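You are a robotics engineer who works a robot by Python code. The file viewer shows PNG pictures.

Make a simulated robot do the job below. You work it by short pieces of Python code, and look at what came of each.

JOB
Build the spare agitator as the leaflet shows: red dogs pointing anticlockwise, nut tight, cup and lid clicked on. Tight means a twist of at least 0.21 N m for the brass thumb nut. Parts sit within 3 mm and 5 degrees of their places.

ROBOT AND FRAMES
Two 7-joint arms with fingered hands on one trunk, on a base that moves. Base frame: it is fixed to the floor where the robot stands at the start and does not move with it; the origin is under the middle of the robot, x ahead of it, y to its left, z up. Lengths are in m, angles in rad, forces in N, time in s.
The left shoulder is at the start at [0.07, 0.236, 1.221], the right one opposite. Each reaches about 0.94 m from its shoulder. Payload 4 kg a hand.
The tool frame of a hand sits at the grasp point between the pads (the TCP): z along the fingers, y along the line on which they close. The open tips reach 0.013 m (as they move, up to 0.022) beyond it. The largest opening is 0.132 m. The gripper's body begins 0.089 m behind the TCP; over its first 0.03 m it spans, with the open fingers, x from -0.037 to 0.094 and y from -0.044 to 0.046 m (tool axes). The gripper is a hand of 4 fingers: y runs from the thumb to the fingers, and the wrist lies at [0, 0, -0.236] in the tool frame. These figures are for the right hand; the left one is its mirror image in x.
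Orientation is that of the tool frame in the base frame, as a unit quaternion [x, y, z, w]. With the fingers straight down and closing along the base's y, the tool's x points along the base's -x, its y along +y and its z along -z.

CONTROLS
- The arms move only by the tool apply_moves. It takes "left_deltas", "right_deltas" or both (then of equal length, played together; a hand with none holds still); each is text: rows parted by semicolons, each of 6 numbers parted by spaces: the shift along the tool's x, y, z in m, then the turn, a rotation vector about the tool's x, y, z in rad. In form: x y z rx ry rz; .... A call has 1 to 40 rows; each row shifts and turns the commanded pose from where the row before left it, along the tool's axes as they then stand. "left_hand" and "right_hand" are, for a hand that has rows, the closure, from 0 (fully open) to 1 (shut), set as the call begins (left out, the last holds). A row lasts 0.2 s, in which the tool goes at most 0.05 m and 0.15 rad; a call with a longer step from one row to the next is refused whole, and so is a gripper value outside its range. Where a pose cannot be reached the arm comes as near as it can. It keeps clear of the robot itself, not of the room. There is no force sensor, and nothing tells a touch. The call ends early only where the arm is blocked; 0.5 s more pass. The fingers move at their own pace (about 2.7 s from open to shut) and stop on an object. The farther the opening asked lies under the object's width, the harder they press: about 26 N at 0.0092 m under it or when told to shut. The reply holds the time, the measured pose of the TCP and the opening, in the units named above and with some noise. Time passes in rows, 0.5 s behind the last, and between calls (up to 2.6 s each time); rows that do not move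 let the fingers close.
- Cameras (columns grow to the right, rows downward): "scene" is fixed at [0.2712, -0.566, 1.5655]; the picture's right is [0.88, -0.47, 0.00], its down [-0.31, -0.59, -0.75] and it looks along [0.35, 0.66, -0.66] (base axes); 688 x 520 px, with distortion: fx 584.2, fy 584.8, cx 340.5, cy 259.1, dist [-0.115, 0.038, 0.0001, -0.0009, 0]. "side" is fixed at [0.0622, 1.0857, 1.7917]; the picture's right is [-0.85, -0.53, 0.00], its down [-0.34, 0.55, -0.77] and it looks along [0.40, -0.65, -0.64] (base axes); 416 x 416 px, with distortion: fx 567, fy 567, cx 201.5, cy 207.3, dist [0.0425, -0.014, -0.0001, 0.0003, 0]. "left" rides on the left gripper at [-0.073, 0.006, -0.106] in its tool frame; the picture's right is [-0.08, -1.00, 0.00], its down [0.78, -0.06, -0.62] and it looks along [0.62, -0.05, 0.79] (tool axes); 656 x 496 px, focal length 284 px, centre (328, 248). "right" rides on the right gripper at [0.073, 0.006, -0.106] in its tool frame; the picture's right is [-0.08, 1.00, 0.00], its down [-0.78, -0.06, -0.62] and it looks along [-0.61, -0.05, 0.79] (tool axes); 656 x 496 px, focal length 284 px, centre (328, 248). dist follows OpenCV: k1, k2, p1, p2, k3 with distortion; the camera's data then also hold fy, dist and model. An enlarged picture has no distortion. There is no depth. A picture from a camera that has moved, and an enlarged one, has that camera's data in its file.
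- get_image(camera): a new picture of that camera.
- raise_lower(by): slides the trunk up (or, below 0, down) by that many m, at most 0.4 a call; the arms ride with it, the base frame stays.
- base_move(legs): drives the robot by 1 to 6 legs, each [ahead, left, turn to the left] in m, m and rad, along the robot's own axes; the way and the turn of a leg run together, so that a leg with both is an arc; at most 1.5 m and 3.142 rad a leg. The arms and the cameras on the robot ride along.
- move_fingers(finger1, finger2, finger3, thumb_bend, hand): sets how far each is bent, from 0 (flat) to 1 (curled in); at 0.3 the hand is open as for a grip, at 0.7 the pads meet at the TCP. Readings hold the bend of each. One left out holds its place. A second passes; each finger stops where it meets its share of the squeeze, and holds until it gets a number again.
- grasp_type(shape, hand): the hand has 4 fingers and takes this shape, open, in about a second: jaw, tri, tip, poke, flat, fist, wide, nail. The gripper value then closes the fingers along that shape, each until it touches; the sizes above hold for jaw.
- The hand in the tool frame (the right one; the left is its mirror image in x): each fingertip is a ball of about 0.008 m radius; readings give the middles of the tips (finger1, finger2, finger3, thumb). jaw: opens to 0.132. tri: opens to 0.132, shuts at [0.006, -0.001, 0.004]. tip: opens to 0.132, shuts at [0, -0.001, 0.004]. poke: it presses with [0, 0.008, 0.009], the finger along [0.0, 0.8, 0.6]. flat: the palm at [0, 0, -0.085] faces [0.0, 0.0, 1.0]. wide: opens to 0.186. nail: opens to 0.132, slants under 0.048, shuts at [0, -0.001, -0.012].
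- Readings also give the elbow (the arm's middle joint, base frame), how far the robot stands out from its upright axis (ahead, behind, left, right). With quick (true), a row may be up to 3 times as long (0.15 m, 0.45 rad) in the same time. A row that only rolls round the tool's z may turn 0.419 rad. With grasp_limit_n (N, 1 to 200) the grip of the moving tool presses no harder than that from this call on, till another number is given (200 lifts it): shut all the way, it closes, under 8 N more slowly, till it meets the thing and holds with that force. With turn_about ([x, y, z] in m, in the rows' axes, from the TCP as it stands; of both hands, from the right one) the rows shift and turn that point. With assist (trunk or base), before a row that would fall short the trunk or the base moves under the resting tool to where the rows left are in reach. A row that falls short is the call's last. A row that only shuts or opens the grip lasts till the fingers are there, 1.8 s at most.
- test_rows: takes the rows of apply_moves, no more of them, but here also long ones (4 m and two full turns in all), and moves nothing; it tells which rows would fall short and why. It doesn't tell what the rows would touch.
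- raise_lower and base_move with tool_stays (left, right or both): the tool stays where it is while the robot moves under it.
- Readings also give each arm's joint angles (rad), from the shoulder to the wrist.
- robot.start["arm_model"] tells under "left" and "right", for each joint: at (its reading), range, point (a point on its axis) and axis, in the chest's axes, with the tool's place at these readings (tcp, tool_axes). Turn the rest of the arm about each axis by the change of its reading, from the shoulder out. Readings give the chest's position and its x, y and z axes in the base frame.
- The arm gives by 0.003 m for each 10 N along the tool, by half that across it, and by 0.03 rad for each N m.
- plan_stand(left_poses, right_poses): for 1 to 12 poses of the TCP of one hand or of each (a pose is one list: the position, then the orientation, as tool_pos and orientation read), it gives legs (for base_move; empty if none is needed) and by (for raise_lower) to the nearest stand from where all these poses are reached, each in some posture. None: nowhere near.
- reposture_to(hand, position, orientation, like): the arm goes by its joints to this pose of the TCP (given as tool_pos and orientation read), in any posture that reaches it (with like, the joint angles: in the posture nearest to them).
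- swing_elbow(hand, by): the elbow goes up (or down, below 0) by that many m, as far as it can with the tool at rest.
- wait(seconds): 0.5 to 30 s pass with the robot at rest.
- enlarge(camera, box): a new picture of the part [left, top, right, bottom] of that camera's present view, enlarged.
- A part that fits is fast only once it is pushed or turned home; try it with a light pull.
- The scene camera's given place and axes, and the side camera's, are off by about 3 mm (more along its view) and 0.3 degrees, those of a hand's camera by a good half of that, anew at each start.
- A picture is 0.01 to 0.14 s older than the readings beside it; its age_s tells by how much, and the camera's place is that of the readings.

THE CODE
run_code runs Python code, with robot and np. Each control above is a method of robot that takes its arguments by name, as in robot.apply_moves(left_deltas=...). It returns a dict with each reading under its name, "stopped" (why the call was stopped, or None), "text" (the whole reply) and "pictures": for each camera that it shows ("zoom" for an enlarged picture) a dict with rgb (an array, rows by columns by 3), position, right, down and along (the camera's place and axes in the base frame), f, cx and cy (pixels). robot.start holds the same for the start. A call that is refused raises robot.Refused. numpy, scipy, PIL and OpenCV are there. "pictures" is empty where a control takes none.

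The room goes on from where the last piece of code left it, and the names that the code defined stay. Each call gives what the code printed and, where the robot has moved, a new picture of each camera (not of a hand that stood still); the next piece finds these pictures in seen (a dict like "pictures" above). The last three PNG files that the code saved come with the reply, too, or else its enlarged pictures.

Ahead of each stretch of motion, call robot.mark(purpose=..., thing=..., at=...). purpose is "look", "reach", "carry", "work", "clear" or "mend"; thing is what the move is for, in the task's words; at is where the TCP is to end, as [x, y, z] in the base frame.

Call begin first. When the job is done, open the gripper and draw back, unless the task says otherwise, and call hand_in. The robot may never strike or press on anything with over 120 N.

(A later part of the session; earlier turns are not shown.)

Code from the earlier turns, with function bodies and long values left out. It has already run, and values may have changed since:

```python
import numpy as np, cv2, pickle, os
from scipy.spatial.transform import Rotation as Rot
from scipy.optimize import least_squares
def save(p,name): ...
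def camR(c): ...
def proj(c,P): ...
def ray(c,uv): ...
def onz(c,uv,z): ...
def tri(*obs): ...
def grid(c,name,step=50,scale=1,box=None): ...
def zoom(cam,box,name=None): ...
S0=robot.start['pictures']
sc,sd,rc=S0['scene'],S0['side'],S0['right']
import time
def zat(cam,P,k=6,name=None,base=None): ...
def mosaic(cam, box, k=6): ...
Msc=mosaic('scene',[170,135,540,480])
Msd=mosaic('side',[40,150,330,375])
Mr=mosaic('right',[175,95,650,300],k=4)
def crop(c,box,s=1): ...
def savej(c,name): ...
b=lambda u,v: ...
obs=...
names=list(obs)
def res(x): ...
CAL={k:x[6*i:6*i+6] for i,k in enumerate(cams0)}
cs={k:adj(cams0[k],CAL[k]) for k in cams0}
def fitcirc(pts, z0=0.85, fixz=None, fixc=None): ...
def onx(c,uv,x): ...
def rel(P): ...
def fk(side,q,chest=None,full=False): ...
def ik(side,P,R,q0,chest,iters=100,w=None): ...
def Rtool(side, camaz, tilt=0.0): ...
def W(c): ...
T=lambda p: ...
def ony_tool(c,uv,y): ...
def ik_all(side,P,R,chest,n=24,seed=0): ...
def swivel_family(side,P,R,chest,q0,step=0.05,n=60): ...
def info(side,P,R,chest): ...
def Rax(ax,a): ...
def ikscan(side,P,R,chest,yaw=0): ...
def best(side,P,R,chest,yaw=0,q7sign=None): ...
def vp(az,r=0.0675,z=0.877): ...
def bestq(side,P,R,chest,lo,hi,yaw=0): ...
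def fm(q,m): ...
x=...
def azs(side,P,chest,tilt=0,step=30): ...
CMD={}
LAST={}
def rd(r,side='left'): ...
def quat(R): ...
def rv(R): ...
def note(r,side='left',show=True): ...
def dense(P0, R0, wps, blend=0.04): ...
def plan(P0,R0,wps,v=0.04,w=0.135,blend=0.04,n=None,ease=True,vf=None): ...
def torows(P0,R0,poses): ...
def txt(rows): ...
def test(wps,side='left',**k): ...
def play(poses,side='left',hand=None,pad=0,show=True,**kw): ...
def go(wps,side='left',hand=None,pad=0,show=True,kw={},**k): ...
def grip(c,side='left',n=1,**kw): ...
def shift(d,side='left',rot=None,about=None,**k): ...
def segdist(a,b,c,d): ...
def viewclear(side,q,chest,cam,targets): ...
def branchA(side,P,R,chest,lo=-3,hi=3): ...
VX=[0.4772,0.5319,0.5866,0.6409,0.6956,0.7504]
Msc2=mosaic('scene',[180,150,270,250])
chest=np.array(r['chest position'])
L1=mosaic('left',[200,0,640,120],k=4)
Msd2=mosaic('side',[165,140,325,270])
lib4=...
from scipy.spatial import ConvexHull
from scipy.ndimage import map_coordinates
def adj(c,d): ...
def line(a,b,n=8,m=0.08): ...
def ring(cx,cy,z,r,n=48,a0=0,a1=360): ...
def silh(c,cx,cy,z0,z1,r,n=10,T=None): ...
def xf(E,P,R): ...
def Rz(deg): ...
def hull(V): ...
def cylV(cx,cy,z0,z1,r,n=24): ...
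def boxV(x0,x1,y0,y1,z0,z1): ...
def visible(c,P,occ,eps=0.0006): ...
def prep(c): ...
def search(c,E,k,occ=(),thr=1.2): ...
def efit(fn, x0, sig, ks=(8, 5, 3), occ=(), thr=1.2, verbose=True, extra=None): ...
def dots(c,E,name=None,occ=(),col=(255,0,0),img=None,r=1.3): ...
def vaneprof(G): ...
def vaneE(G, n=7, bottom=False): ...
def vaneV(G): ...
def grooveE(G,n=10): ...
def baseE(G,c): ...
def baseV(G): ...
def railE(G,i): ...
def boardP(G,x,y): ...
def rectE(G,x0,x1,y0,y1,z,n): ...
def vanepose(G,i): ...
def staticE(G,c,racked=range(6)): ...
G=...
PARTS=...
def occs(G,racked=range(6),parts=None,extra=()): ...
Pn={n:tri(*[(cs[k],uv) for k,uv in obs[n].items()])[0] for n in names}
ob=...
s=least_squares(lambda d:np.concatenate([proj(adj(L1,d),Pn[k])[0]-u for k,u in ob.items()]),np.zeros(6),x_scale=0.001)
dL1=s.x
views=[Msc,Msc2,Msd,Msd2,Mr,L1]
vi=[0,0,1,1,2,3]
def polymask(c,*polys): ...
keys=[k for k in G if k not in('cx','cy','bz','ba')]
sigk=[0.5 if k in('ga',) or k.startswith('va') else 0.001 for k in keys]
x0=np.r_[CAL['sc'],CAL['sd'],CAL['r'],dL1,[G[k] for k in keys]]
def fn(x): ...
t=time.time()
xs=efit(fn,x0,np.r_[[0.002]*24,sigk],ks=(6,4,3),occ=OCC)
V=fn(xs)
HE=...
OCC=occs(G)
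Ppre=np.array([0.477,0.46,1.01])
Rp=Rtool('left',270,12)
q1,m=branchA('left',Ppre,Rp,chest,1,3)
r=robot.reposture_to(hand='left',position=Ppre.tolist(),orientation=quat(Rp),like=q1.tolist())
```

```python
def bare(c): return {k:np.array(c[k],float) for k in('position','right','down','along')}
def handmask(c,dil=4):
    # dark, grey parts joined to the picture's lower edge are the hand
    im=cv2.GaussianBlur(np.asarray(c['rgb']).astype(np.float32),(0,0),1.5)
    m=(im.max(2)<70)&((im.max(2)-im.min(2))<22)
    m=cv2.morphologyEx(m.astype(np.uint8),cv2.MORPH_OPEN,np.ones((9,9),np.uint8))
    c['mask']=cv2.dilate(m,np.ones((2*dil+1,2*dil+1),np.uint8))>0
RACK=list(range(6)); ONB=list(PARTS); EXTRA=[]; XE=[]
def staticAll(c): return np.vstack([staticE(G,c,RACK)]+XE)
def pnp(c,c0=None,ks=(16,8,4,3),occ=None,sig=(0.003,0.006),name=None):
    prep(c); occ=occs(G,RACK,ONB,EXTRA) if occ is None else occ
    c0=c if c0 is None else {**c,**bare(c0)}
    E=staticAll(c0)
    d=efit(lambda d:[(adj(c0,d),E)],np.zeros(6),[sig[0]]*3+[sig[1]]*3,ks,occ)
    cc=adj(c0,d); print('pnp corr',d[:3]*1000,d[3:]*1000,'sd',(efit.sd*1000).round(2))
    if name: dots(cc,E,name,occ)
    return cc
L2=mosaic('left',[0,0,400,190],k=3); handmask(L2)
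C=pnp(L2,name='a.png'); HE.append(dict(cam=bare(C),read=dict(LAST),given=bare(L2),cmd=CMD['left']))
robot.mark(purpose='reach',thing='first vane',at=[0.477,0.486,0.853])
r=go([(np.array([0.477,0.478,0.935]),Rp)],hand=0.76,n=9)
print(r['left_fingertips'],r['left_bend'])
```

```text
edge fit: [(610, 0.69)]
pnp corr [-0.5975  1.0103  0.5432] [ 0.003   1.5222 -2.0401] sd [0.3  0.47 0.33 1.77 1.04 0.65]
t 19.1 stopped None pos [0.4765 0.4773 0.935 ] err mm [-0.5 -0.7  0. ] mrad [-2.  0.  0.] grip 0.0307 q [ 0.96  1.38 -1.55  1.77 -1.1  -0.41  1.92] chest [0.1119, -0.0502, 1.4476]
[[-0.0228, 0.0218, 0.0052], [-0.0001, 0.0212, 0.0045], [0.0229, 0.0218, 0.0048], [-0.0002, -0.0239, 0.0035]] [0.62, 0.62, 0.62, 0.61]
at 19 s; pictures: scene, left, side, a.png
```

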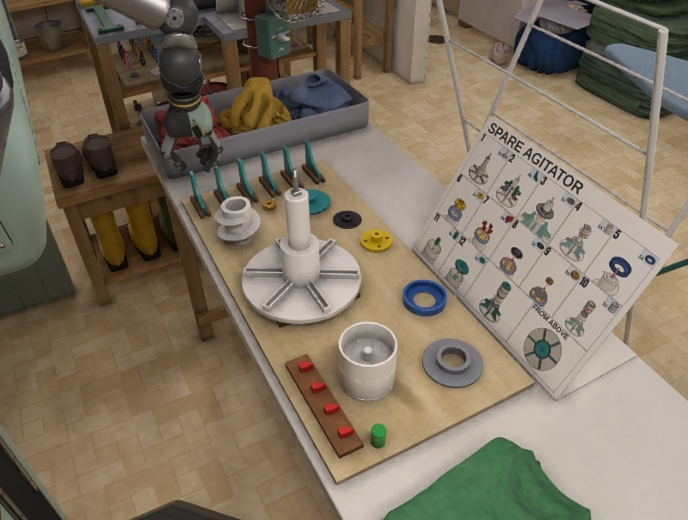

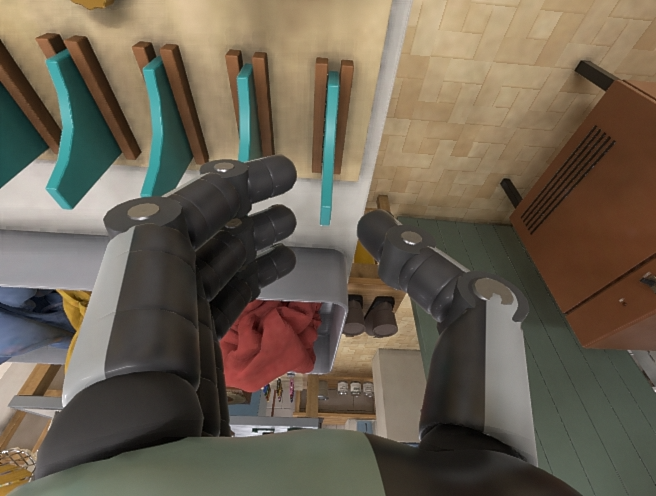

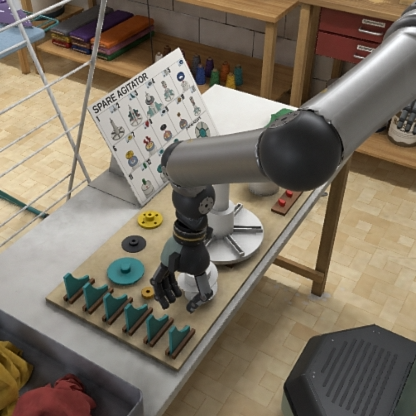

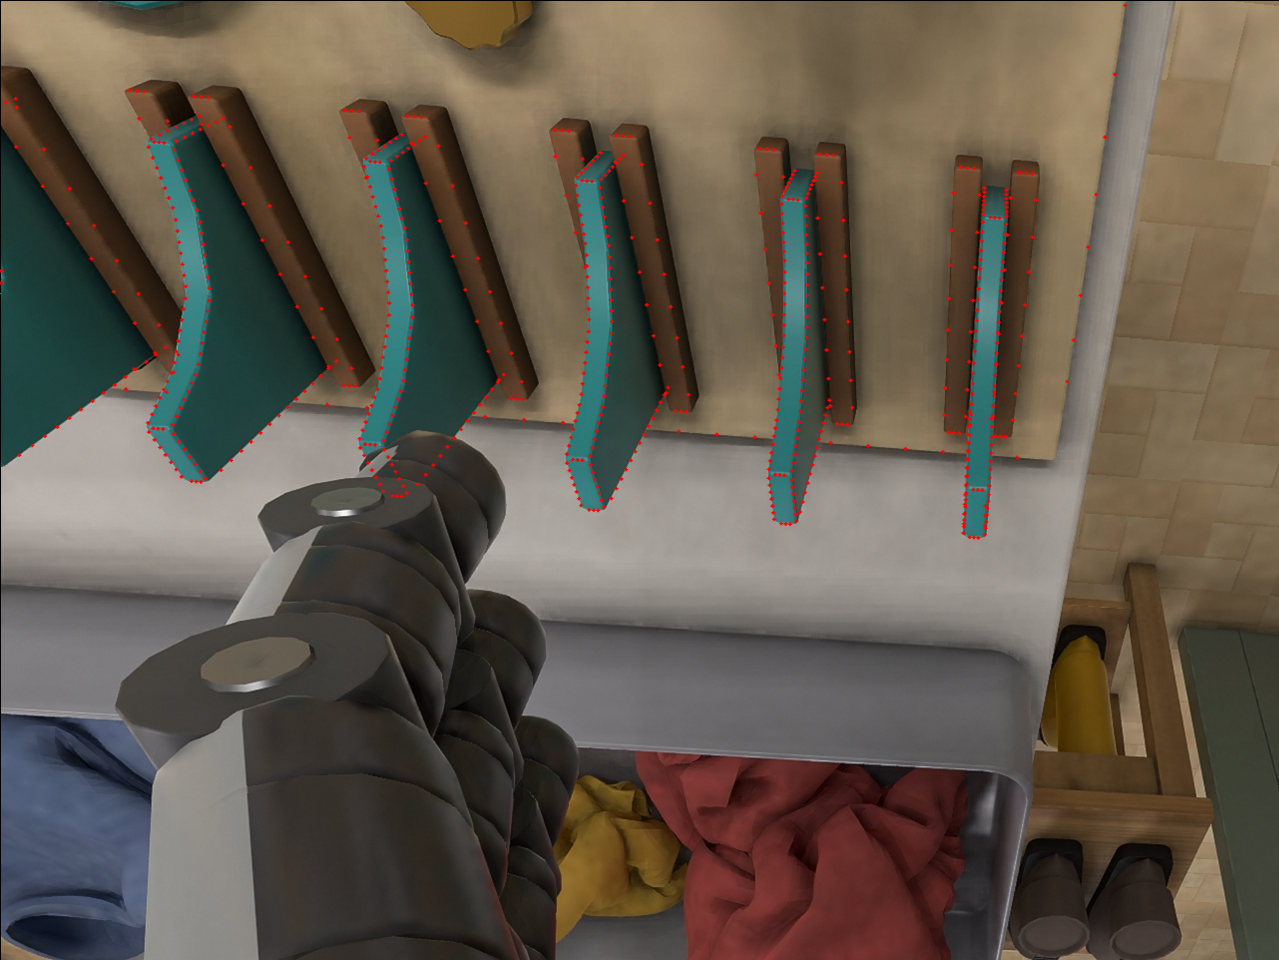

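```python
L3=mosaic('left',[0,0,560,360],k=3); handmask(L3)
C=pnp(L3); HE.append(dict(cam=bare(C),read=dict(LAST),given=bare(L3),cmd=CMD['left']))
# nominal camera in the tool frame
def camtool(c,P,R):
    d=dict(c); d['position']=R.T@(np.asarray(c['position'])-P)
    for k in('right','down','along'): d[k]=R.T@np.asarray(c[k])
    return d
for h in HE: 
    ct=camtool(h['given'],*rd(h['read'])); print(bare(ct))
Ct=camtool(seen['left'],*rd(LAST))
for nm,uv,xx in (('f distal',(225,166),-0.033),('f mid',(141,211),-0.033),('f mid outer',(104,220),-0.033),('t distal',(411,238),-0.01),('t mid',(491,289),-0.01),('t mid outer',(529,310),-0.01)):
    print(nm,onx(Ct,uv,xx))
Ct0=camtool(S0['left'],*rd(robot.start))
for nm,uv,xx in (('f distal',(113,166),-0.033),('f mid',(86,221),-0.033),('t distal',(508,244),-0.01),('t mid',(517,301),-0.01)):
    print('open',nm,onx(Ct0,uv,xx))
Ct3=camtool(L3,*rd(LAST))
def ball(c,p,r,n=40):
    p=np.asarray(p,float); d=p-np.asarray(c['position']); D=np.linalg.norm(d); d/=D; a=np.cross(d,[0.3,0.5,0.8]); a/=np.linalg.norm(a); b_=np.cross(d,a)
    t=np.linspace(0,2*np.pi,n,endpoint=False)[:,None]; rr=r*np.sqrt(1-(r/D)**2)
    return np.c_[p-d*r*r/D+rr*(np.cos(t)*a+np.sin(t)*b_),-np.sin(t)*a+np.cos(t)*b_]
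dots(crop(Ct3,[300,380,1650,1080]),np.vstack([ball(Ct3,p,0.008) for p in LAST['left_fingertips']]),'a.png')
z=zat('scene',(0.477,0.478,0.95),k=5,name='b.png')
```

```text
edge fit: [(426, 0.83)]
pnp corr [-1.4372  1.4186 -1.1268] [-0.2313  1.3947 -0.6338] sd [0.27 0.35 0.28 1.82 1.2  0.75]
{'position': array([-0.0736,  0.0068, -0.1058]), 'right': array([-0.0787, -0.9969, -0.0008]), 'down': array([ 0.7829, -0.0613, -0.6191]), 'along': array([ 0.6172, -0.0493,  0.7852])}
{'position': array([-0.0739,  0.0062, -0.1056]), 'right': array([-0.0757, -0.9971,  0.0005]), 'down': array([ 0.7857, -0.0599, -0.6155]), 'along': array([ 0.6138, -0.0462,  0.7881])}
{'position': array([-0.0731,  0.0075, -0.1071]), 'right': array([-0.0749, -0.9972,  0.    ]), 'down': array([ 0.7844, -0.0589, -0.6174]), 'along': array([ 0.6157, -0.0462,  0.7866])}
f distal [-0.033   0.0394 -0.0144]
f mid [-0.033   0.0514 -0.0454]
f mid outer [-0.033   0.0574 -0.0503]
t distal [-0.01   -0.0298 -0.0171]
t mid [-0.01   -0.0501 -0.043 ]
t mid outer [-0.01   -0.0581 -0.0511]
open f distal [-0.033   0.0705 -0.0195]
open f mid [-0.033   0.059  -0.0501]
open t distal [-0.01   -0.0709 -0.0158]
open t mid [-0.01   -0.058  -0.0464]
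at 19 s; pictures: a.png, b.png
```

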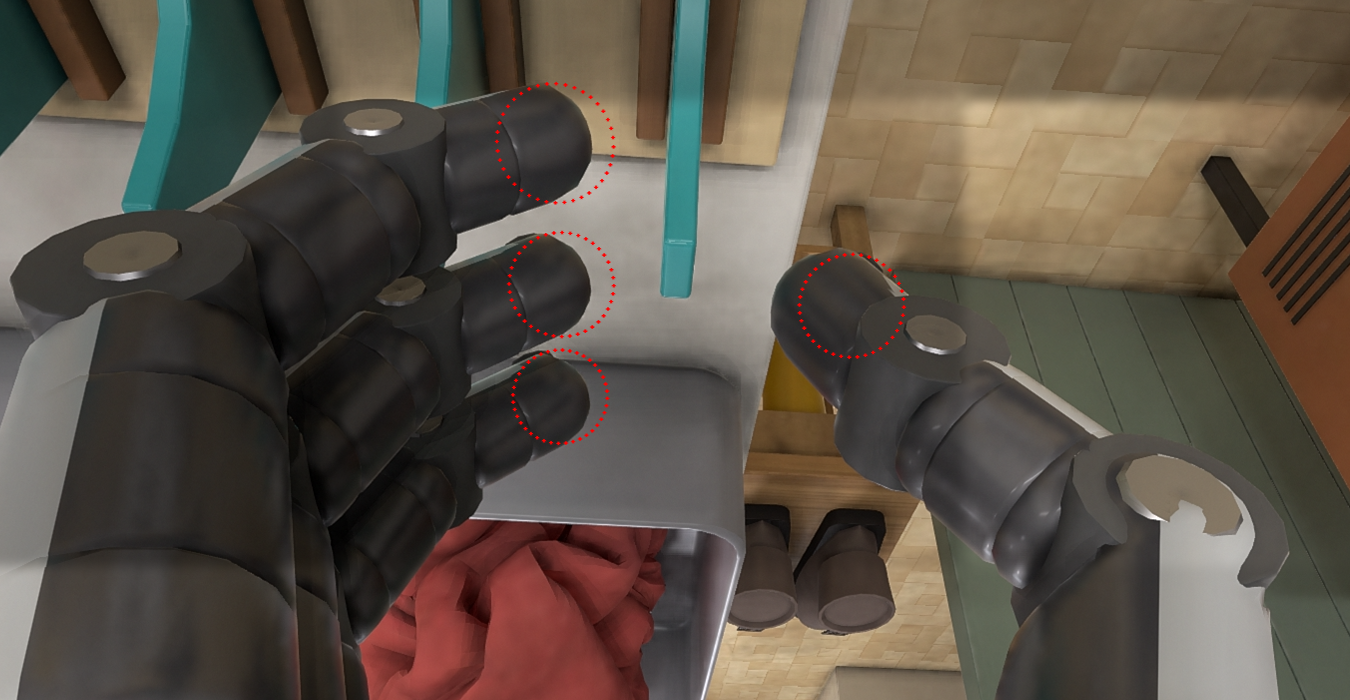

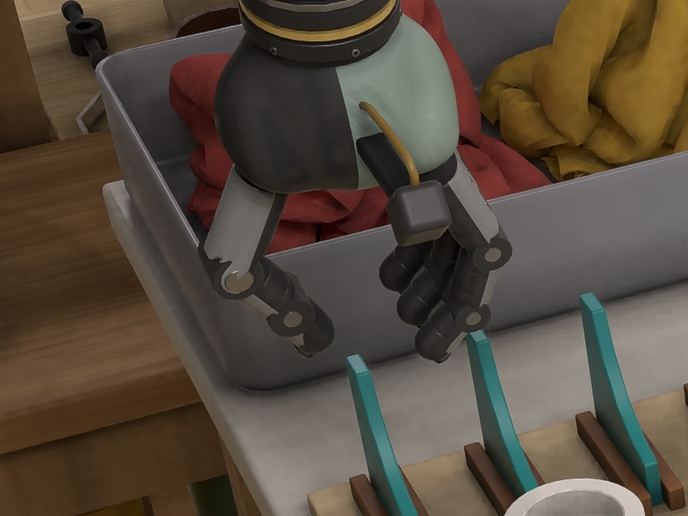

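```python
lib5=r'''
CAM0=dict(position=np.array([-0.0735,0.0065,-0.106]),right=np.array([-0.0764,-0.9971,0.0]),down=np.array([0.7843,-0.0600,-0.6173]),along=np.array([0.6156,-0.0472,0.7866]))
KAL=np.zeros(12); PC=np.array([0.57,0.2,0.9])
def toW(P,R,k=None):
    k=KAL if k is None else k; Q=Rot.from_rotvec(k[3:6]).as_matrix(); return PC+Q@(P-PC)+k[:3],Q@R
def toCmd(P,R,k=None):
    k=KAL if k is None else k; Q=Rot.from_rotvec(k[3:6]).as_matrix(); return PC+Q.T@(P-PC-k[:3]),Q.T@R
def camT(k=None): return adj(CAM0,(KAL if k is None else k)[6:12])
def camfrom(P,R,k=None):
    c=camT(k); M=camR(c)@R.T; return dict(position=P+R@c['position'],right=M[0],down=M[1],along=M[2])
def toolfrom(c,k=None):
    t=camT(k); R=camR(c).T@camR(t); return np.asarray(c['position'])-R@t['position'],R
def meanpose(h):
    L=[rd(h['read']),toolfrom(h['given'],np.zeros(12))]
    if h['cmd'] is not None: L+=[h['cmd'],h['cmd']]
    R0=L[0][1]; return np.mean([l[0] for l in L],0),Rot.from_rotvec(np.mean([rv(l[1]@R0.T) for l in L],0)).as_matrix()@R0
def calib(show=True):
    global KAL
    MP=[meanpose(h) for h in HE]
    def f(k):
        o=[k[:3]/0.003,k[3:6]/0.003,k[6:9]/0.002,k[9:12]/0.003]
        t=camT(k); o.append([(np.array([0,0,0.004])-t['position'])@camR(t)[0]-FY])
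        o[-1]=np.array(o[-1])/0.0006
        for h,mp in zip(HE,MP):
            P,R=toW(*mp,k); P2,R2=toolfrom(h['cam'],k); w=h.get('w',1)
            o+=[(P2-P)/0.0007*w,rv(R2@R.T)/0.002*w]
        return np.concatenate(o)
    s=least_squares(f,KAL,x_scale=0.001,loss='soft_l1'); KAL=s.x
    if show:
        print('KAL world',(KAL[:6]*1000).round(1),'eye',(KAL[6:]*1000).round(1))
        for h,mp in list(zip(HE,MP))[-8:]:
            P,R=toW(*mp); P2,R2=toolfrom(h['cam']); print('   res mm',((P2-P)*1000).round(1),'mrad',(rv(R2@R.T)*1000).round(1))
def handS(op=0.02,fingers=(-0.023,0,0.023),flat=()):
    # spheres (x,y,z,r) of the left hand in its tool frame
    ty=0.0072+op/2; u=(ty-0.0215)/(0.074-0.0215); S=[]
    def chain(x,pts,rs,sg):
        for (a,ra),(b_,rb) in zip(zip(pts[:-1],rs[:-1]),zip(pts[1:],rs[1:])):
            for t in np.linspace(0,1,5): S.append([x,sg*(a[0]+(b_[0]-a[0])*t),a[1]+(b_[1]-a[1])*t,ra+(rb-ra)*t])
    for x in fingers: chain(x,[(0.028,-0.09),(0.049+0.008*u,-0.045-0.005*u),(0.037+0.031*u,-0.0144-0.005*u),(ty,0.005)],[0.011,0.0115,0.01,0.0085],1)
    for x in flat: chain(x,[(0.028,-0.09),(0.065,-0.055),(0.087,-0.032),(0.103,-0.015)],[0.011,0.0115,0.01,0.0085],1)
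    chain(0,[(0.028,-0.09),(0.052+0.008*u,-0.043-0.003*u),(0.032+0.041*u,-0.017),(ty+0.002,0.004)],[0.013,0.013,0.011,0.0098],-1)
    for x in (-0.018,0,0.018):
        for y in (-0.025,0,0.025):
            for z in (-0.106,-0.125): S.append([x,y,z,0.021])
    for z in (-0.15,-0.17,-0.19): S.append([0,0,z,0.033])
    S.append([0,0,-0.236,0.045])
    for y in (-0.005,0.005):
        for z in (-0.122,-0.135): S.append([0.047,y,z,0.013])
    S+=[[-0.08,0.006,-0.113,0.018],[-0.055,0.006,-0.115,0.01]]
    return np.array(S)
def clearance(poses,S,hulls,names=None,top=3):
    X=np.concatenate([xf(S[:,:3],P,R) for P,R in poses]); rr=np.tile(S[:,3],len(poses)); out=[]
    for j,e in enumerate(hulls):
        d=(X@e[:,:3].T+e[:,3]).max(1)-rr; i=d.argmin(); out.append((round(float(d[i])*1000,1),names[j] if names else j,'row',int(i//len(S)),S[i%len(S)].round(3).tolist()))
    return sorted(out,key=lambda o:o[0])[:top]
def world(skip=()):
    V=baseV(G); N=['disc','hub','post','bolt']
    for k in ONB: V.append(cylV(*PARTS[k])); N.append(k)
    for i in RACK:
        for v in vaneV(G): V.append(xf(v,*vanepose(G,i))); N.append(f'vane{i}')
    for i in range(6):
        x=G['rx0']+G['rdx']*i; V.append(boxV(x-G['ro'],x+G['ro'],G['ry0'],G['ry1'],0.81,G['rz'])); N.append(f'rail{i}')
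        V.append(xf(boxV(0.03,G['ge2'],-G['go'],G['go'],0.83,G['gz']),np.array([G['cx'],G['cy'],0]),Rz(30+60*i))); N.append(f'groove{30+60*i}')
    for j,v in enumerate(EXTRA): V.append(v); N.append(f'set{j}')
    V.append(boxV(0.43,1.05,-0.55,0.9,0.7,0.813)); N.append('table')
    V.append(boxV(0.42,0.95,0.615,0.95,0.8,0.9)); N.append('bin')
    V.append(np.array([[x,y,z] for y in(-0.235,0.15) for x,z in ((0.81,0.8),(0.96,1.09),(0.98,0.8))])); N.append('leaflet')
    k=[i for i,n in enumerate(N) if n not in skip]
    return [hull(V[i]) for i in k],[N[i] for i in k]
def check(wps,S,skip=(),top=3,**k):
    poses=plan(*CMD['left'],wps,**k); fine=plan(*CMD['left'],wps,**{**k,'v':0.008,'w':0.05,'vf':None,'ease':False})
    print('clear',*clearance([toW(*p) for p in fine],S,*world(skip),top),sep='\n   '); return poses
'''
open('lib5.py','w').write(lib5); exec(lib5)
# lateral place of the tool's axis in the real camera, from the finger outlines
FY=float((np.array([0,0,0.004])-Ct3['position'])@camR(Ct3)[0])-0.003; print(FY)
HE[0]['w']=0.4
calib()
print('leaflet corners',tri((sc,(556,397)),(rc,(229,290))),tri((sc,(493,114)),(sd,(88,103))),tri((sc,(678,245)),(sd,(178,48))),tri((sc,(414,251)),(sd,(141,207))))
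print('bin',onz(sc,[(160,152),(367,100)],0.88),tri((sc,(160,153)),(sd,(140,392))))
```

```text
-0.0009891799555534699
KAL world [ 0.3  0.4 -0.1 -0.4  0.3 -1.2] eye [ 0.7 -1.7  0.1  0.8 -0.9  0.8]
   res mm [-0.2 -0.  -2.2] mrad [ 0.  -0.1 -0.9]
   res mm [-0.1 -0.   0.3] mrad [-0.3 -0.1 -0.2]
   res mm [ 0.2  0.1 -0. ] mrad [-0.1  0.4  0. ]
leaflet corners (array([ 0.8161, -0.2575,  0.806 ]), array([0.0019, 0.0019])) (array([0.9701, 0.1554, 1.0692]), array([0.0047, 0.0047])) (array([ 0.9708, -0.2547,  1.0604]), array([0.0024, 0.0024])) (array([0.8256, 0.1582, 0.7937]), array([0.0043, 0.0043]))
bin [[0.4403 0.6316 0.88  ]
 [0.9808 0.6323 0.88  ]] (array([0.4514, 0.6523, 0.8695]), array([0.0094, 0.0094]))
at 19 s; pictures: none, as the robot has not moved
```

```python
TILT=12
def vgrasp(Pv,Rv,s=0.034,h=0.0295):
    az=np.degrees(np.arctan2(Rv[1,0],Rv[0,0])); R=Rtool('left',az,TILT)
    return Pv+Rv@np.array([s,0,h])-0.005*R[:,2],R
Pg,Rg=toCmd(*vgrasp(*vanepose(G,5))); print(Pg)
w1=[(np.array([0.73,0.47,0.955]),Rg)]
r=test(w1); p=check(w1,handS(0.03))
for cz in (1.29,1.31,1.33,1.35): print(cz,fm(*branchA('left',Pg,Rg,(0.112,-0.05,cz),1,3)),branchA('left',Pg,Rg,(0.112,-0.05,cz),1,3)[0])
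```

```text
[0.75   0.4844 0.8476]
9 rows; every row is in reach
left fingertips at the last pose, as now bent (base frame): [[0.752, 0.449, 0.945], [0.752, 0.471, 0.95], [0.752, 0.494, 0.955], [0.706, 0.471, 0.952]]
clear
   (31.0, 'vane0', 'row', 0, [0.0, -0.024, 0.004, 0.01])
   (31.3, 'vane1', 'row', 0, [0.0, 0.022, 0.005, 0.008])
   (34.4, 'vane2', 'row', 5, [0.0, 0.022, 0.005, 0.008])
1.29 0.33(+1.7) [ 1.4725  0.5401 -2.2076  0.5262 -1.1324  0.3208  1.7   ]
1.31 0.34(+1.7) [ 1.3959  0.4835 -2.185   0.387  -1.1234  0.3477  1.65  ]
1.33 0.23(+1.8) [ 1.3639  0.4432 -2.3401  0.3555 -1.0249  0.4793  1.75  ]
1.35 0.08(+1.9) [ 1.3068  0.394  -2.4815  0.2805 -0.9231  0.6108  1.85  ]
at 19 s; pictures: scene, side
```

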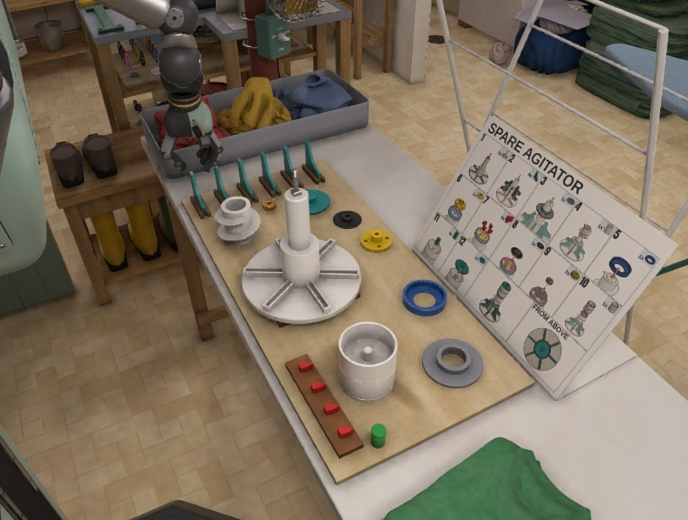

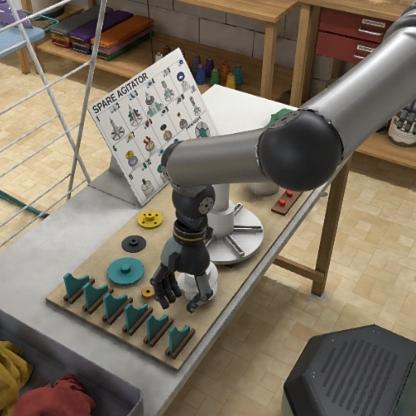

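```python
robot.mark(purpose='reach',thing='far vane',at=Pg.tolist())
r=go([(np.array([0.70,0.472,0.945]),Rg)])
r=robot.raise_lower(by=-0.15,tool_stays='left'); note(r); print(r['text'][:300])
Ppre=Pg+np.array([0,-0.006,0.065])
r=test([(Ppre,Rg),(Pg,Rg)]); p=check([(Ppre,Rg,0),(Pg,Rg)],handS(0.03),top=5)
```

```text
t 21.2 stopped None pos [0.7003 0.4714 0.9456] err mm [ 0.3 -0.6  0.6] mrad [-3.  0.  1.] grip 0.0315 q [ 1.19  0.76 -1.51  0.79 -1.23 -0.26  1.58] chest [0.1129, -0.0505, 1.4483]
t 24.1 stopped None pos [0.7007 0.4714 0.9458] err mm [ 0.7 -0.6  0.8] mrad [-3.  0.  1.] grip 0.0315 q [ 1.58  0.89 -1.75  1.09 -1.46 -0.12  1.77] chest [0.1114, -0.0502, 1.2981]
time_s: 24.1
left_tool_pos: [0.7007, 0.4714, 0.9458]
left_orientation: [0.703, 0.703, 0.073, -0.073]
left_grip_width: 0.0315
left_shape: jaw
left_bend: [0.61, 0.61, 0.61, 0.6]
left_fingertips: [[-0.0232, 0.0227, 0.0054], [0.0001, 0.023, 0.005], [0.0232, 0.0228, 0.0049], [-0.0002, -0.0246, 0.0033]]
l
5 rows; every row is in reach
left fingertips at the last pose, as now bent (base frame): [[0.773, 0.462, 0.838], [0.773, 0.485, 0.843], [0.773, 0.507, 0.848], [0.725, 0.485, 0.845]]
clear
   (2.7, 'vane4', 'row', 15, [0.0, -0.037, -0.024, 0.012])
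   (3.8, 'rail5', 'row', 15, [-0.023, 0.022, 0.005, 0.008])
   (5.6, 'vane4', 'row', 15, [0.0, -0.037, -0.024, 0.012])
   (5.7, 'vane4', 'row', 15, [0.0, -0.037, -0.024, 0.012])
   (9.6, 'rail4', 'row', 15, [0.0, -0.024, 0.004, 0.01])
at 24 s; pictures: scene, right, left, side
```

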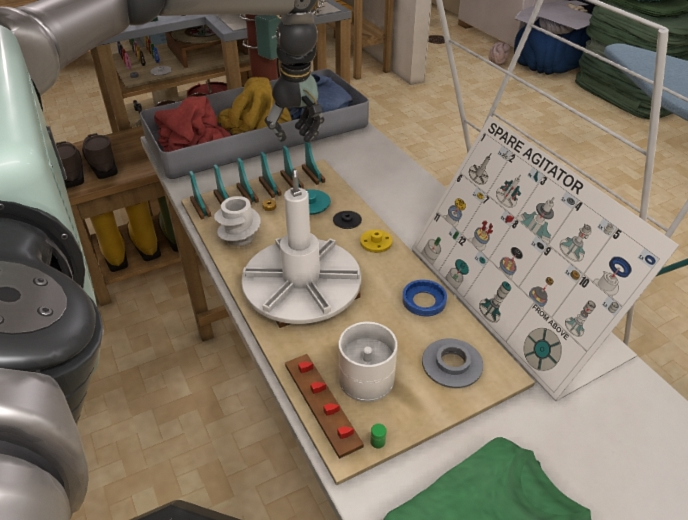

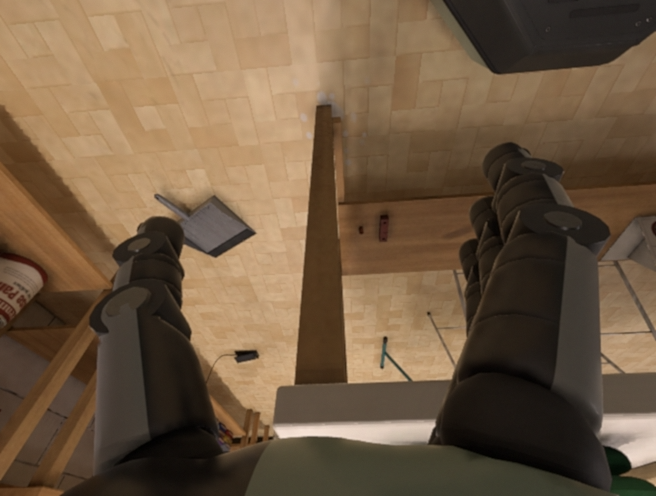

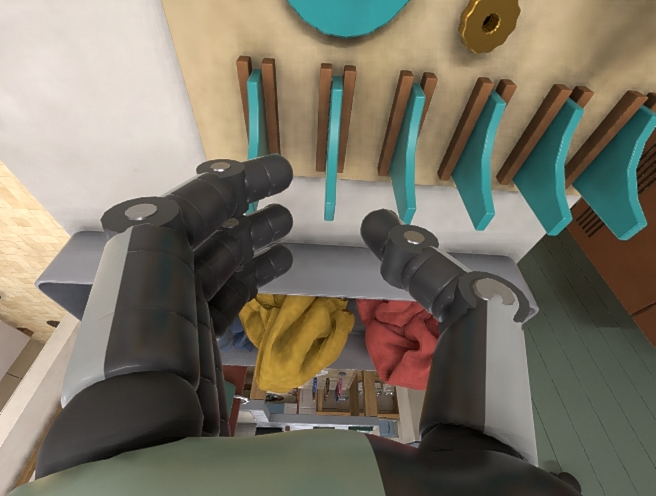

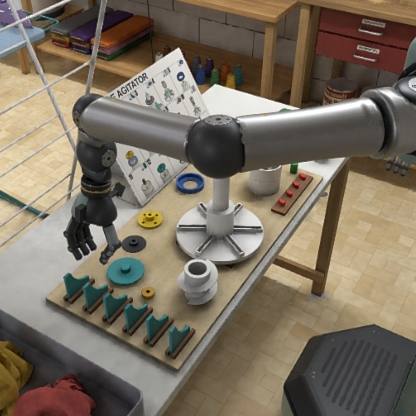

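```python
def handlook(box=[150,0,656,260],k=3,name=None,ks=(12,6,4,3),keep=True,w=1):
    L=mosaic('left',box,k=k); handmask(L)
    c0=camfrom(*toW(*CMD['left']))
    C=pnp(L,c0,ks=ks,sig=(0.002,0.004),name=name)
    P,R=toolfrom(C); Pe,Re=toW(*CMD['left']); print('tool in W',P,'off mm',((P-Pe)*1000).round(1),'mrad',(rv(R@Re.T)*1000).round(1))
    if keep: HE.append(dict(cam=bare(C),read=dict(LAST),given=bare(L),cmd=CMD['left'],w=w))
    return C
C=handlook(); calib()
Pg,Rg=toCmd(*vgrasp(*vanepose(G,5))); Ppre=Pg+np.array([0,-0.004,0.06]); print(Pg)
p=check([(Ppre,Rg,0.015),(Pg,Rg)],handS(0.024),vf=lambda P:0.03 if P[2]>0.9 else 0.014)
r=play(p,hand=0.81)
print(r['left_fingertips'])
C=handlook([200,0,656,330],name='a.png')
z=zat('scene',Pg+[0,0,0.02],k=6,name='b.png')
```

```text
edge fit: [(701, 0.76)]
pnp corr [-1.3063 -0.7667  1.5571] [-1.1397 -2.0323 -1.3845] sd [0.16 0.3  0.21 1.46 0.65 0.52]
tool in W [0.6996 0.4714 0.9462] off mm [-1.  -0.9  1.4] mrad [-1.1 -2.  -1.4]
KAL world [-0.1  0.5  0.2 -0.5 -0.4 -2.1] eye [ 0.4 -1.7  0.   0.9 -0.8  0.4]
   res mm [ 0.2 -0.1 -2.6] mrad [ 0.2  0.6 -0.4]
   res mm [0.2 0.1 0.1] mrad [-0.3  0.4  0.3]
   res mm [ 0.4  0.2 -0.3] mrad [-0.1  0.9  0.6]
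   res mm [-1.  -0.3  0.6] mrad [-0.1 -1.  -1.2]
[0.7502 0.4846 0.8473]
clear
   (3.8, 'rail5', 'row', 15, [-0.023, 0.019, 0.005, 0.008])
   (4.5, 'vane4', 'row', 15, [0.0, -0.036, -0.023, 0.012])
   (5.6, 'vane4', 'row', 15, [0.0, -0.036, -0.023, 0.012])
t 26.9 stopped None pos [0.7488 0.4847 0.8481] err mm [-1.4  0.1  0.8] mrad [-0. -0.  1.] grip 0.0248 q [ 1.41  0.55 -2.    0.45 -1.2   0.18  1.58] chest [0.1118, -0.0504, 1.2986]
[[-0.023, 0.0205, 0.0047], [-0.0003, 0.0212, 0.0047], [0.0236, 0.0215, 0.0051], [-0.0006, -0.0224, 0.0029]]
edge fit: [(346, 0.75)]
pnp corr [-1.8297  0.4227  1.0643] [ 0.0662 -1.5436 -1.2318] sd [0.13 0.18 0.2  1.48 0.85 0.81]
tool in W [0.7491 0.4851 0.8485] off mm [-1.6  0.4  1.1] mrad [ 0.1 -1.5 -1.2]
at 27 s; pictures: scene, left, side, a.png, b.png
```

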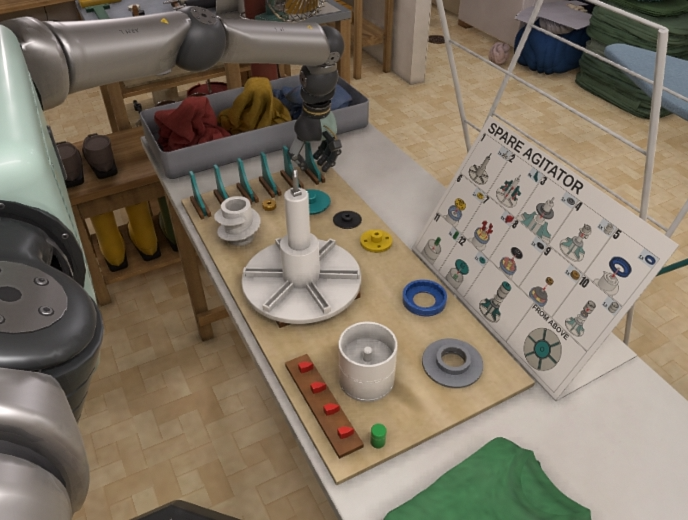

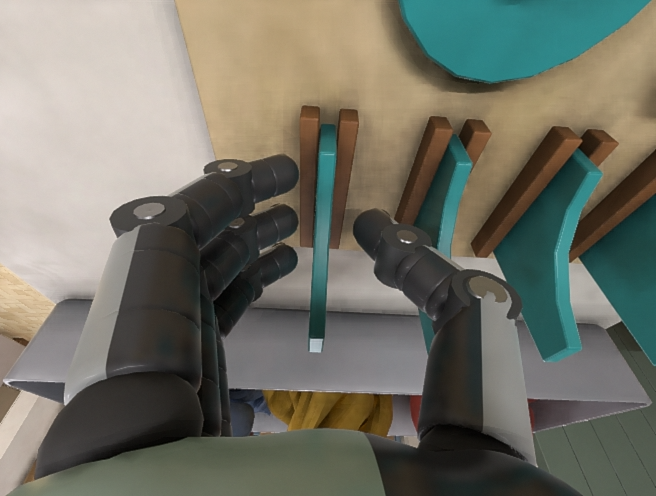

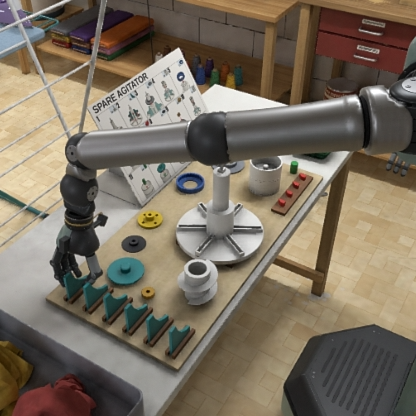

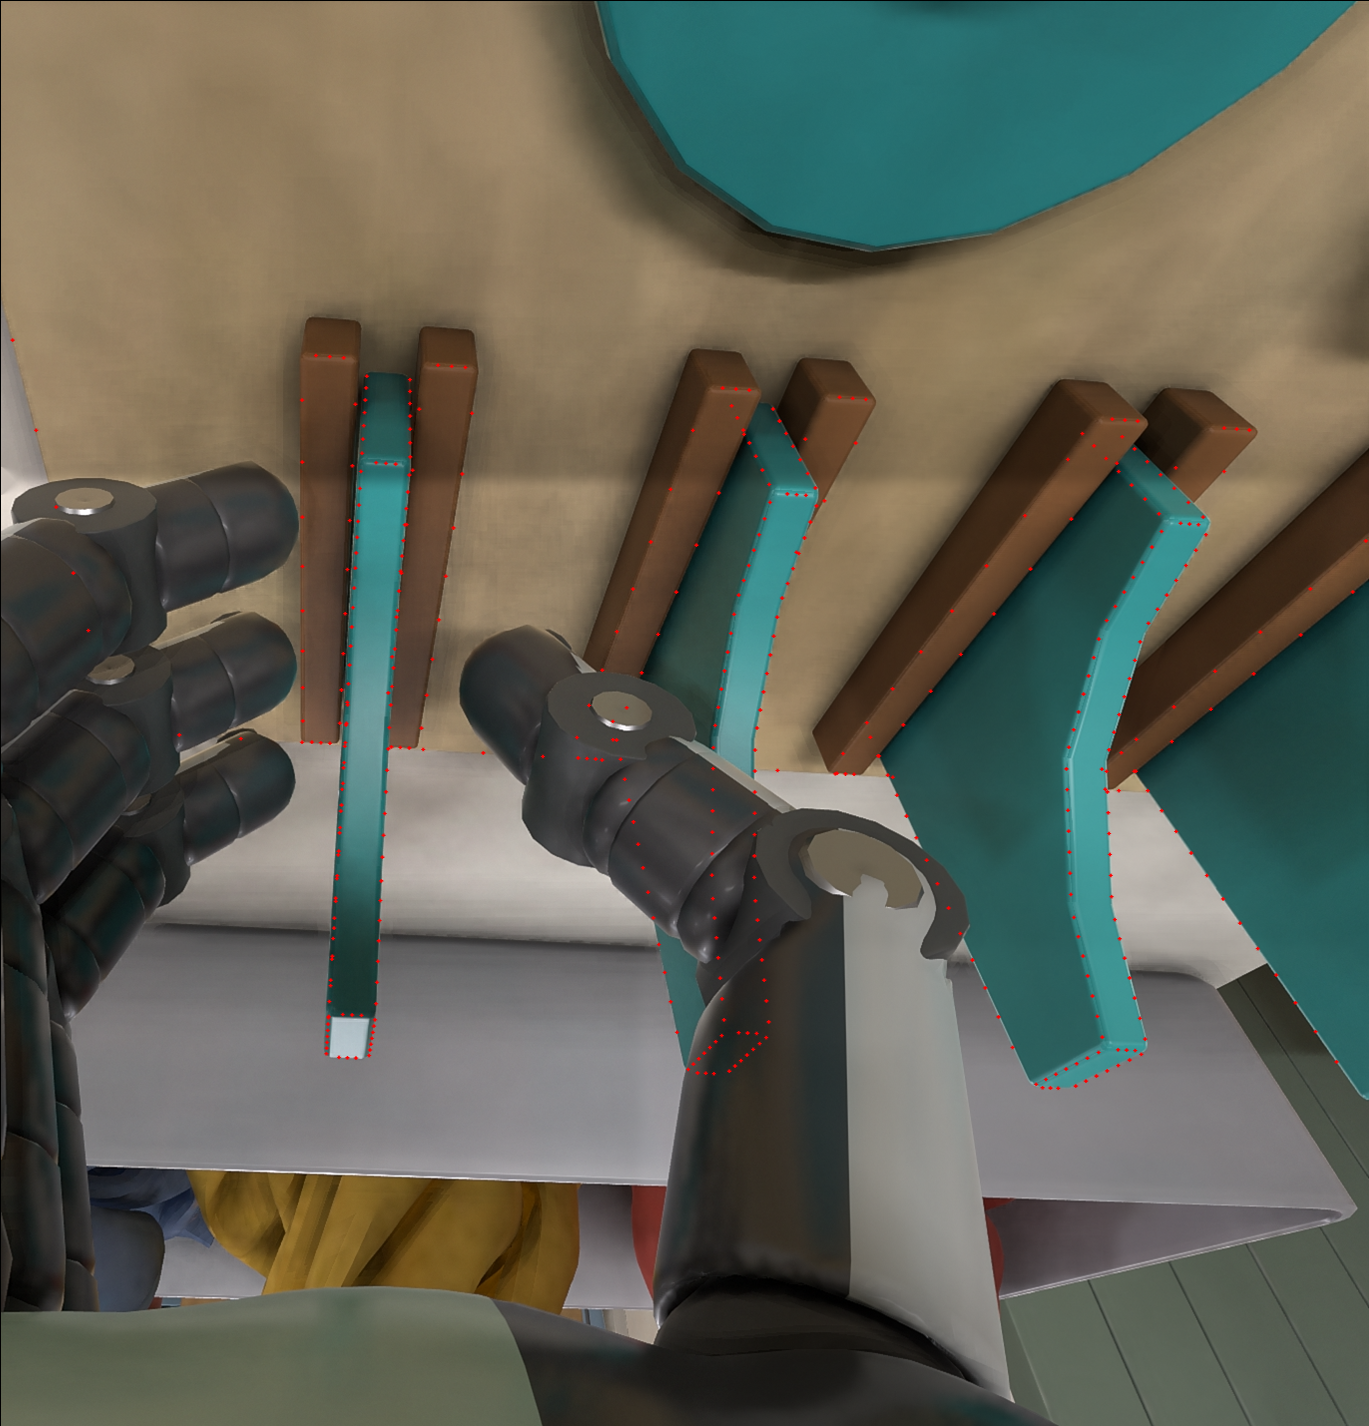

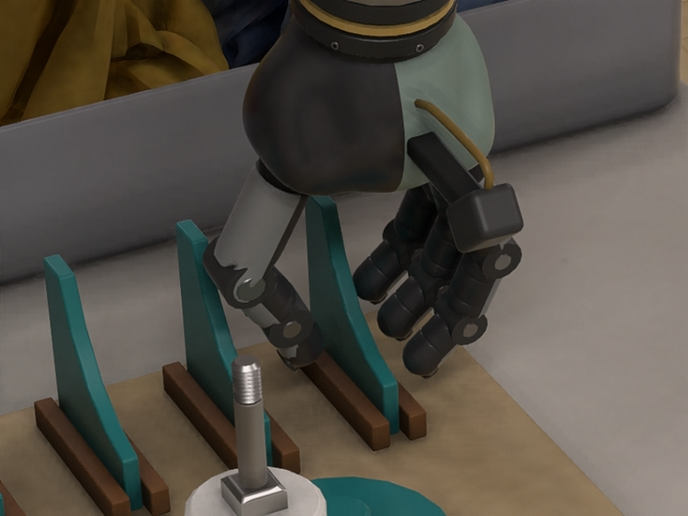

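```python
P,R=CMD['left']
r=play([(P+[0.0014,0,-0.001],R)],hand=1.0,pad=4,grasp_limit_n=18)
print(r['left_fingertips'],r['left_bend'])
def vanefit(C,Pv,Rv,name=None,sig=(0.0015,0.02),ks=(14,8,4,3),views=(),bottom=True):
    E=vaneE(G,n=9,bottom=bottom); mid=np.array([0.034,0,0.03]); VV=vaneV(G)
    def pose(x):
        R=Rv@Rot.from_rotvec(x[3:]).as_matrix(); return Pv+Rv@(mid+x[:3])-R@mid,R
    oc=[hull(xf(v,Pv,Rv)) for v in VV]+occs(G,RACK,ONB,EXTRA)
    x=efit(lambda x:[(c,xf(E,*pose(x))) for c in (C,)+tuple(views)],np.zeros(6),[sig[0]]*3+[sig[1]]*3,ks,oc)
    print('vane shift (out,side,up) mm',(x[:3]*1000).round(2),'rot mrad',(x[3:]*1000).round(1),'sd',(efit.sd*1000).round(2))
    if name: dots(C,xf(E,*pose(x)),name,oc)
    return pose(x)
RACK.remove(5)
C=handlook([200,60,600,380],keep=False)
Pv,Rv=vanefit(C,*vanepose(G,5),name='a.png')
Pt,Rt=toolfrom(C); INH=(Rt.T@(Pv-Pt),Rt.T@Rv)
```

```text
t 28.3 stopped None pos [0.7518 0.4839 0.8467] err mm [ 0.2 -0.7  0.4] mrad [-3. -0.  1.] grip 0.0026 q [ 1.4   0.52 -2.01  0.41 -1.2   0.2   1.57] chest [0.1142, -0.0507, 1.2978]
[[-0.0232, 0.0075, 0.0052], [0.0001, 0.0077, 0.0055], [0.0232, 0.0075, 0.0055], [0.0001, -0.0116, 0.003]] [0.7, 0.7, 0.7, 0.68]
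edge fit: [(211, 0.7)]
pnp corr [-1.2643  0.0715  0.8931] [-0.7109 -1.541  -3.1078] sd [0.17 0.2  0.23 1.63 1.13 0.91]
tool in W [0.7512 0.4847 0.8472] off mm [-0.8  0.   0.8] mrad [-0.7 -1.5 -3.1]
edge fit: [(71, 0.92)]
vane shift (out,side,up) mm [-0.03 -1.6   0.67] rot mrad [21.1 -4.4  8.1] sd [0.32 0.19 0.29 9.18 9.74 9.29]
at 28 s; pictures: scene, left, side, a.png
```

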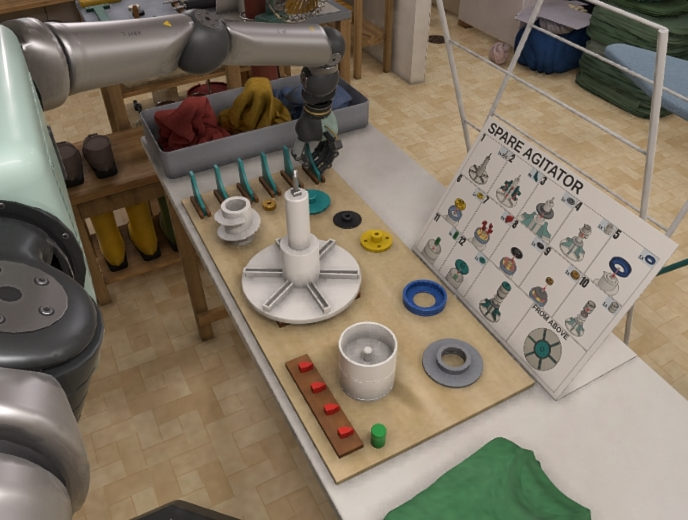

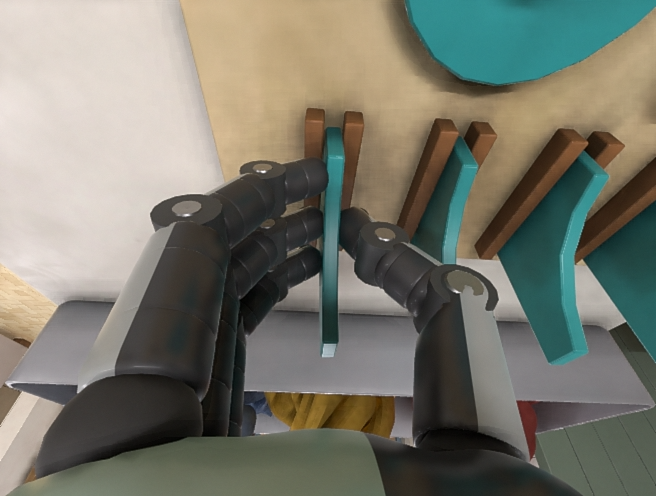

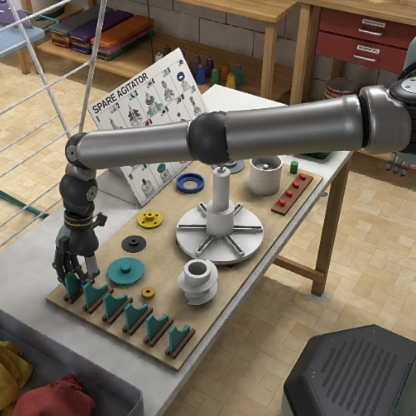

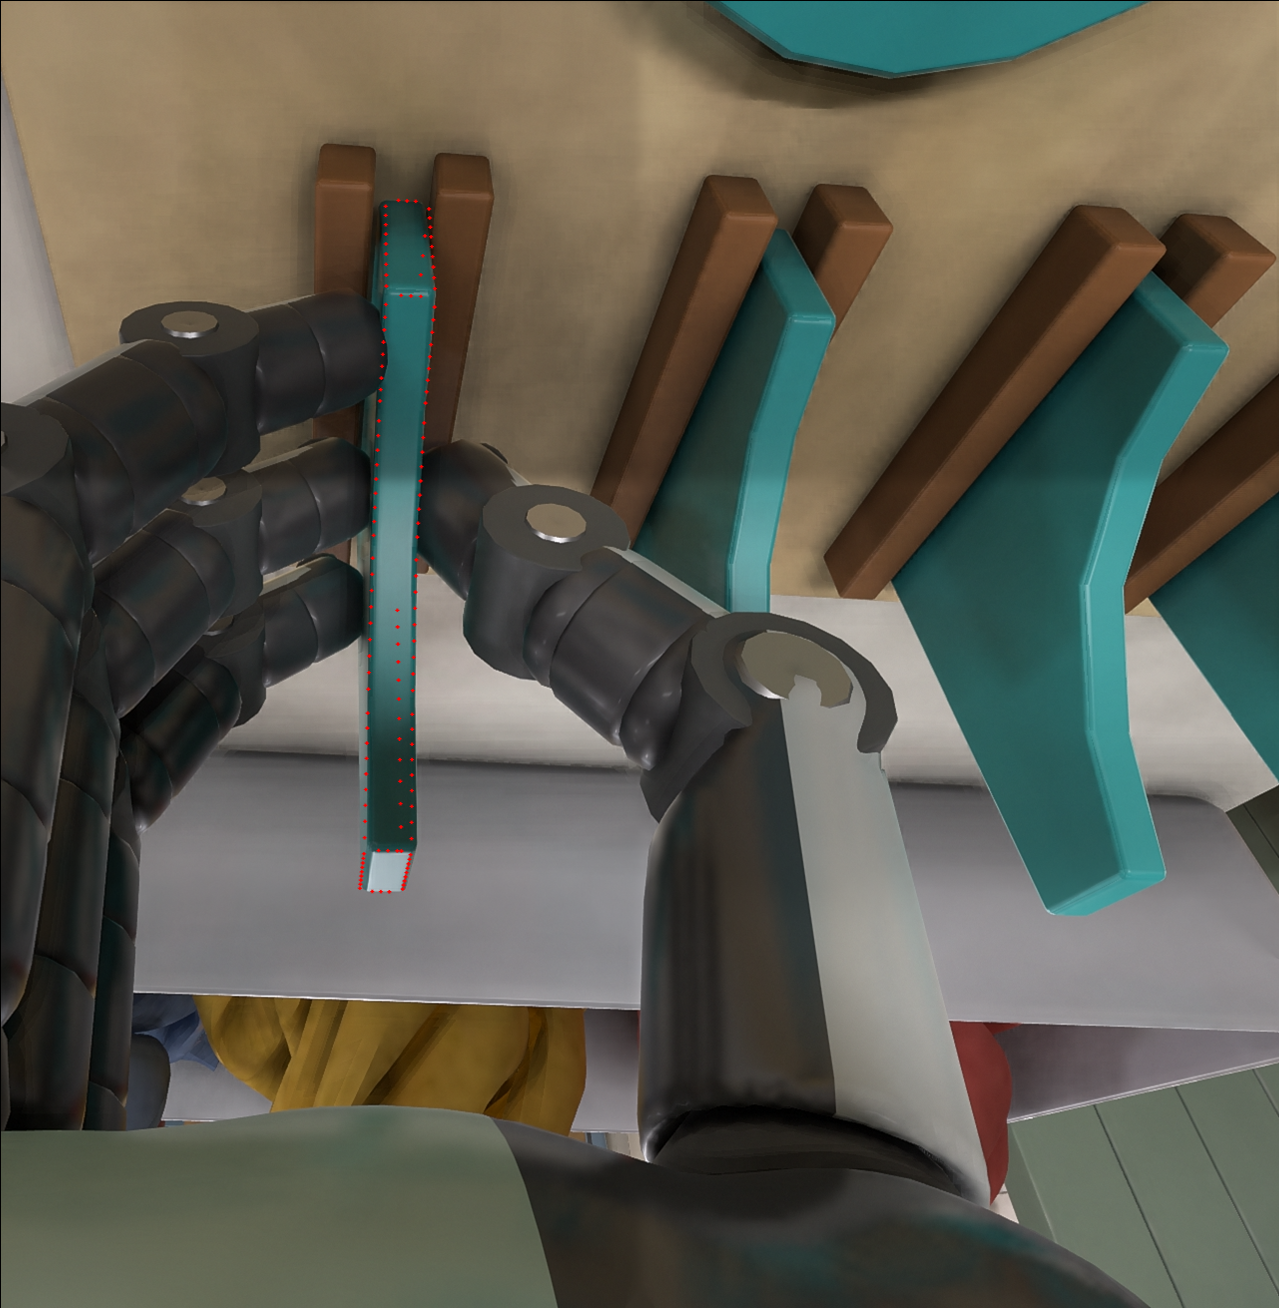

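```python
def vaneS(INH):
    p=vaneprof(G); pts=[]
    for i in range(8):
        a,b_=p[i],p[(i+1)%8]
        for t in np.linspace(0,1,5 if i in(0,7) else 2,endpoint=False): q=a+(b_-a)*t; pts.append([q[0],0,q[1]])
    return np.c_[xf(np.array(pts),*INH),np.full(len(pts),0.0035)]
def slot(az,out=0.0,up=0.0):
    R=Rz(az+G['ga']); return np.array([G['cx'],G['cy'],0.8390+up])+R@np.array([0.0349+out,0,0]),R
def toolfor(Pv,Rv,INH):
    R=Rv@INH[1].T; return Pv-R@INH[0],R
NOM=(lambda P,R:(R.T@(np.zeros(3)-P),R.T))(*vgrasp(np.zeros(3),np.eye(3)))
def carryway(az,zc=0.935,via=None,up=0.026,out=0.006,INH=None):
    P0,R0=CMD['left']; Ph,Rh=toCmd(*toolfor(*slot(az,out,up),INH or NOM))
    rot=(270-az)%360; u=np.array([np.cos(np.radians(az)),np.sin(np.radians(az)),0])
    A=np.r_[P0[:2],zc]; B=np.r_[Ph[:2]+0.02*u[:2],zc]
    pts=[A]+[np.array(v,float) for v in (via or [])]+[B]
    L=np.r_[0,np.cumsum([np.linalg.norm(pts[i+1]-pts[i]) for i in range(len(pts)-1)])]; L/=L[-1]
    fr=np.unique(np.r_[L,np.linspace(0,1,4)] if not via else L)
    W_=[(np.array([np.interp(f,L,[p[j] for p in pts]) for j in range(3)]),Rtool('left',270-rot*f,TILT),0.03 if f in(0,1) else 0.08) for f in fr]
    W_[0]=(A,R0,0.02)
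    return W_+[(Ph,Rh)]
wc=carryway(30)
SV=np.vstack([handS(0.005),vaneS(NOM)])
p=check(wc,SV,skip=('table','rail5'),top=5,vf=lambda P:0.04 if P[2]>0.91 else 0.018); r=test(wc)
```

```text
clear
   (3.4, 'hub', 'row', 97, [0.027, 0.0, 0.041, 0.004])
   (9.2, 'vane4', 'row', 0, [0.0, -0.036, -0.03, 0.012])
   (9.7, 'vane4', 'row', 0, [0.0, -0.036, -0.03, 0.012])
   (11.9, 'groove30', 'row', 97, [0.027, 0.0, 0.041, 0.004])
   (12.4, 'vane4', 'row', 0, [0.0, -0.03, -0.023, 0.012])
36 rows; every row is in reach
left fingertips at the last pose, as now bent (base frame): [[0.651, 0.217, 0.89], [0.632, 0.205, 0.894], [0.612, 0.194, 0.899], [0.642, 0.188, 0.896]]
at 28 s; pictures: scene, side
```

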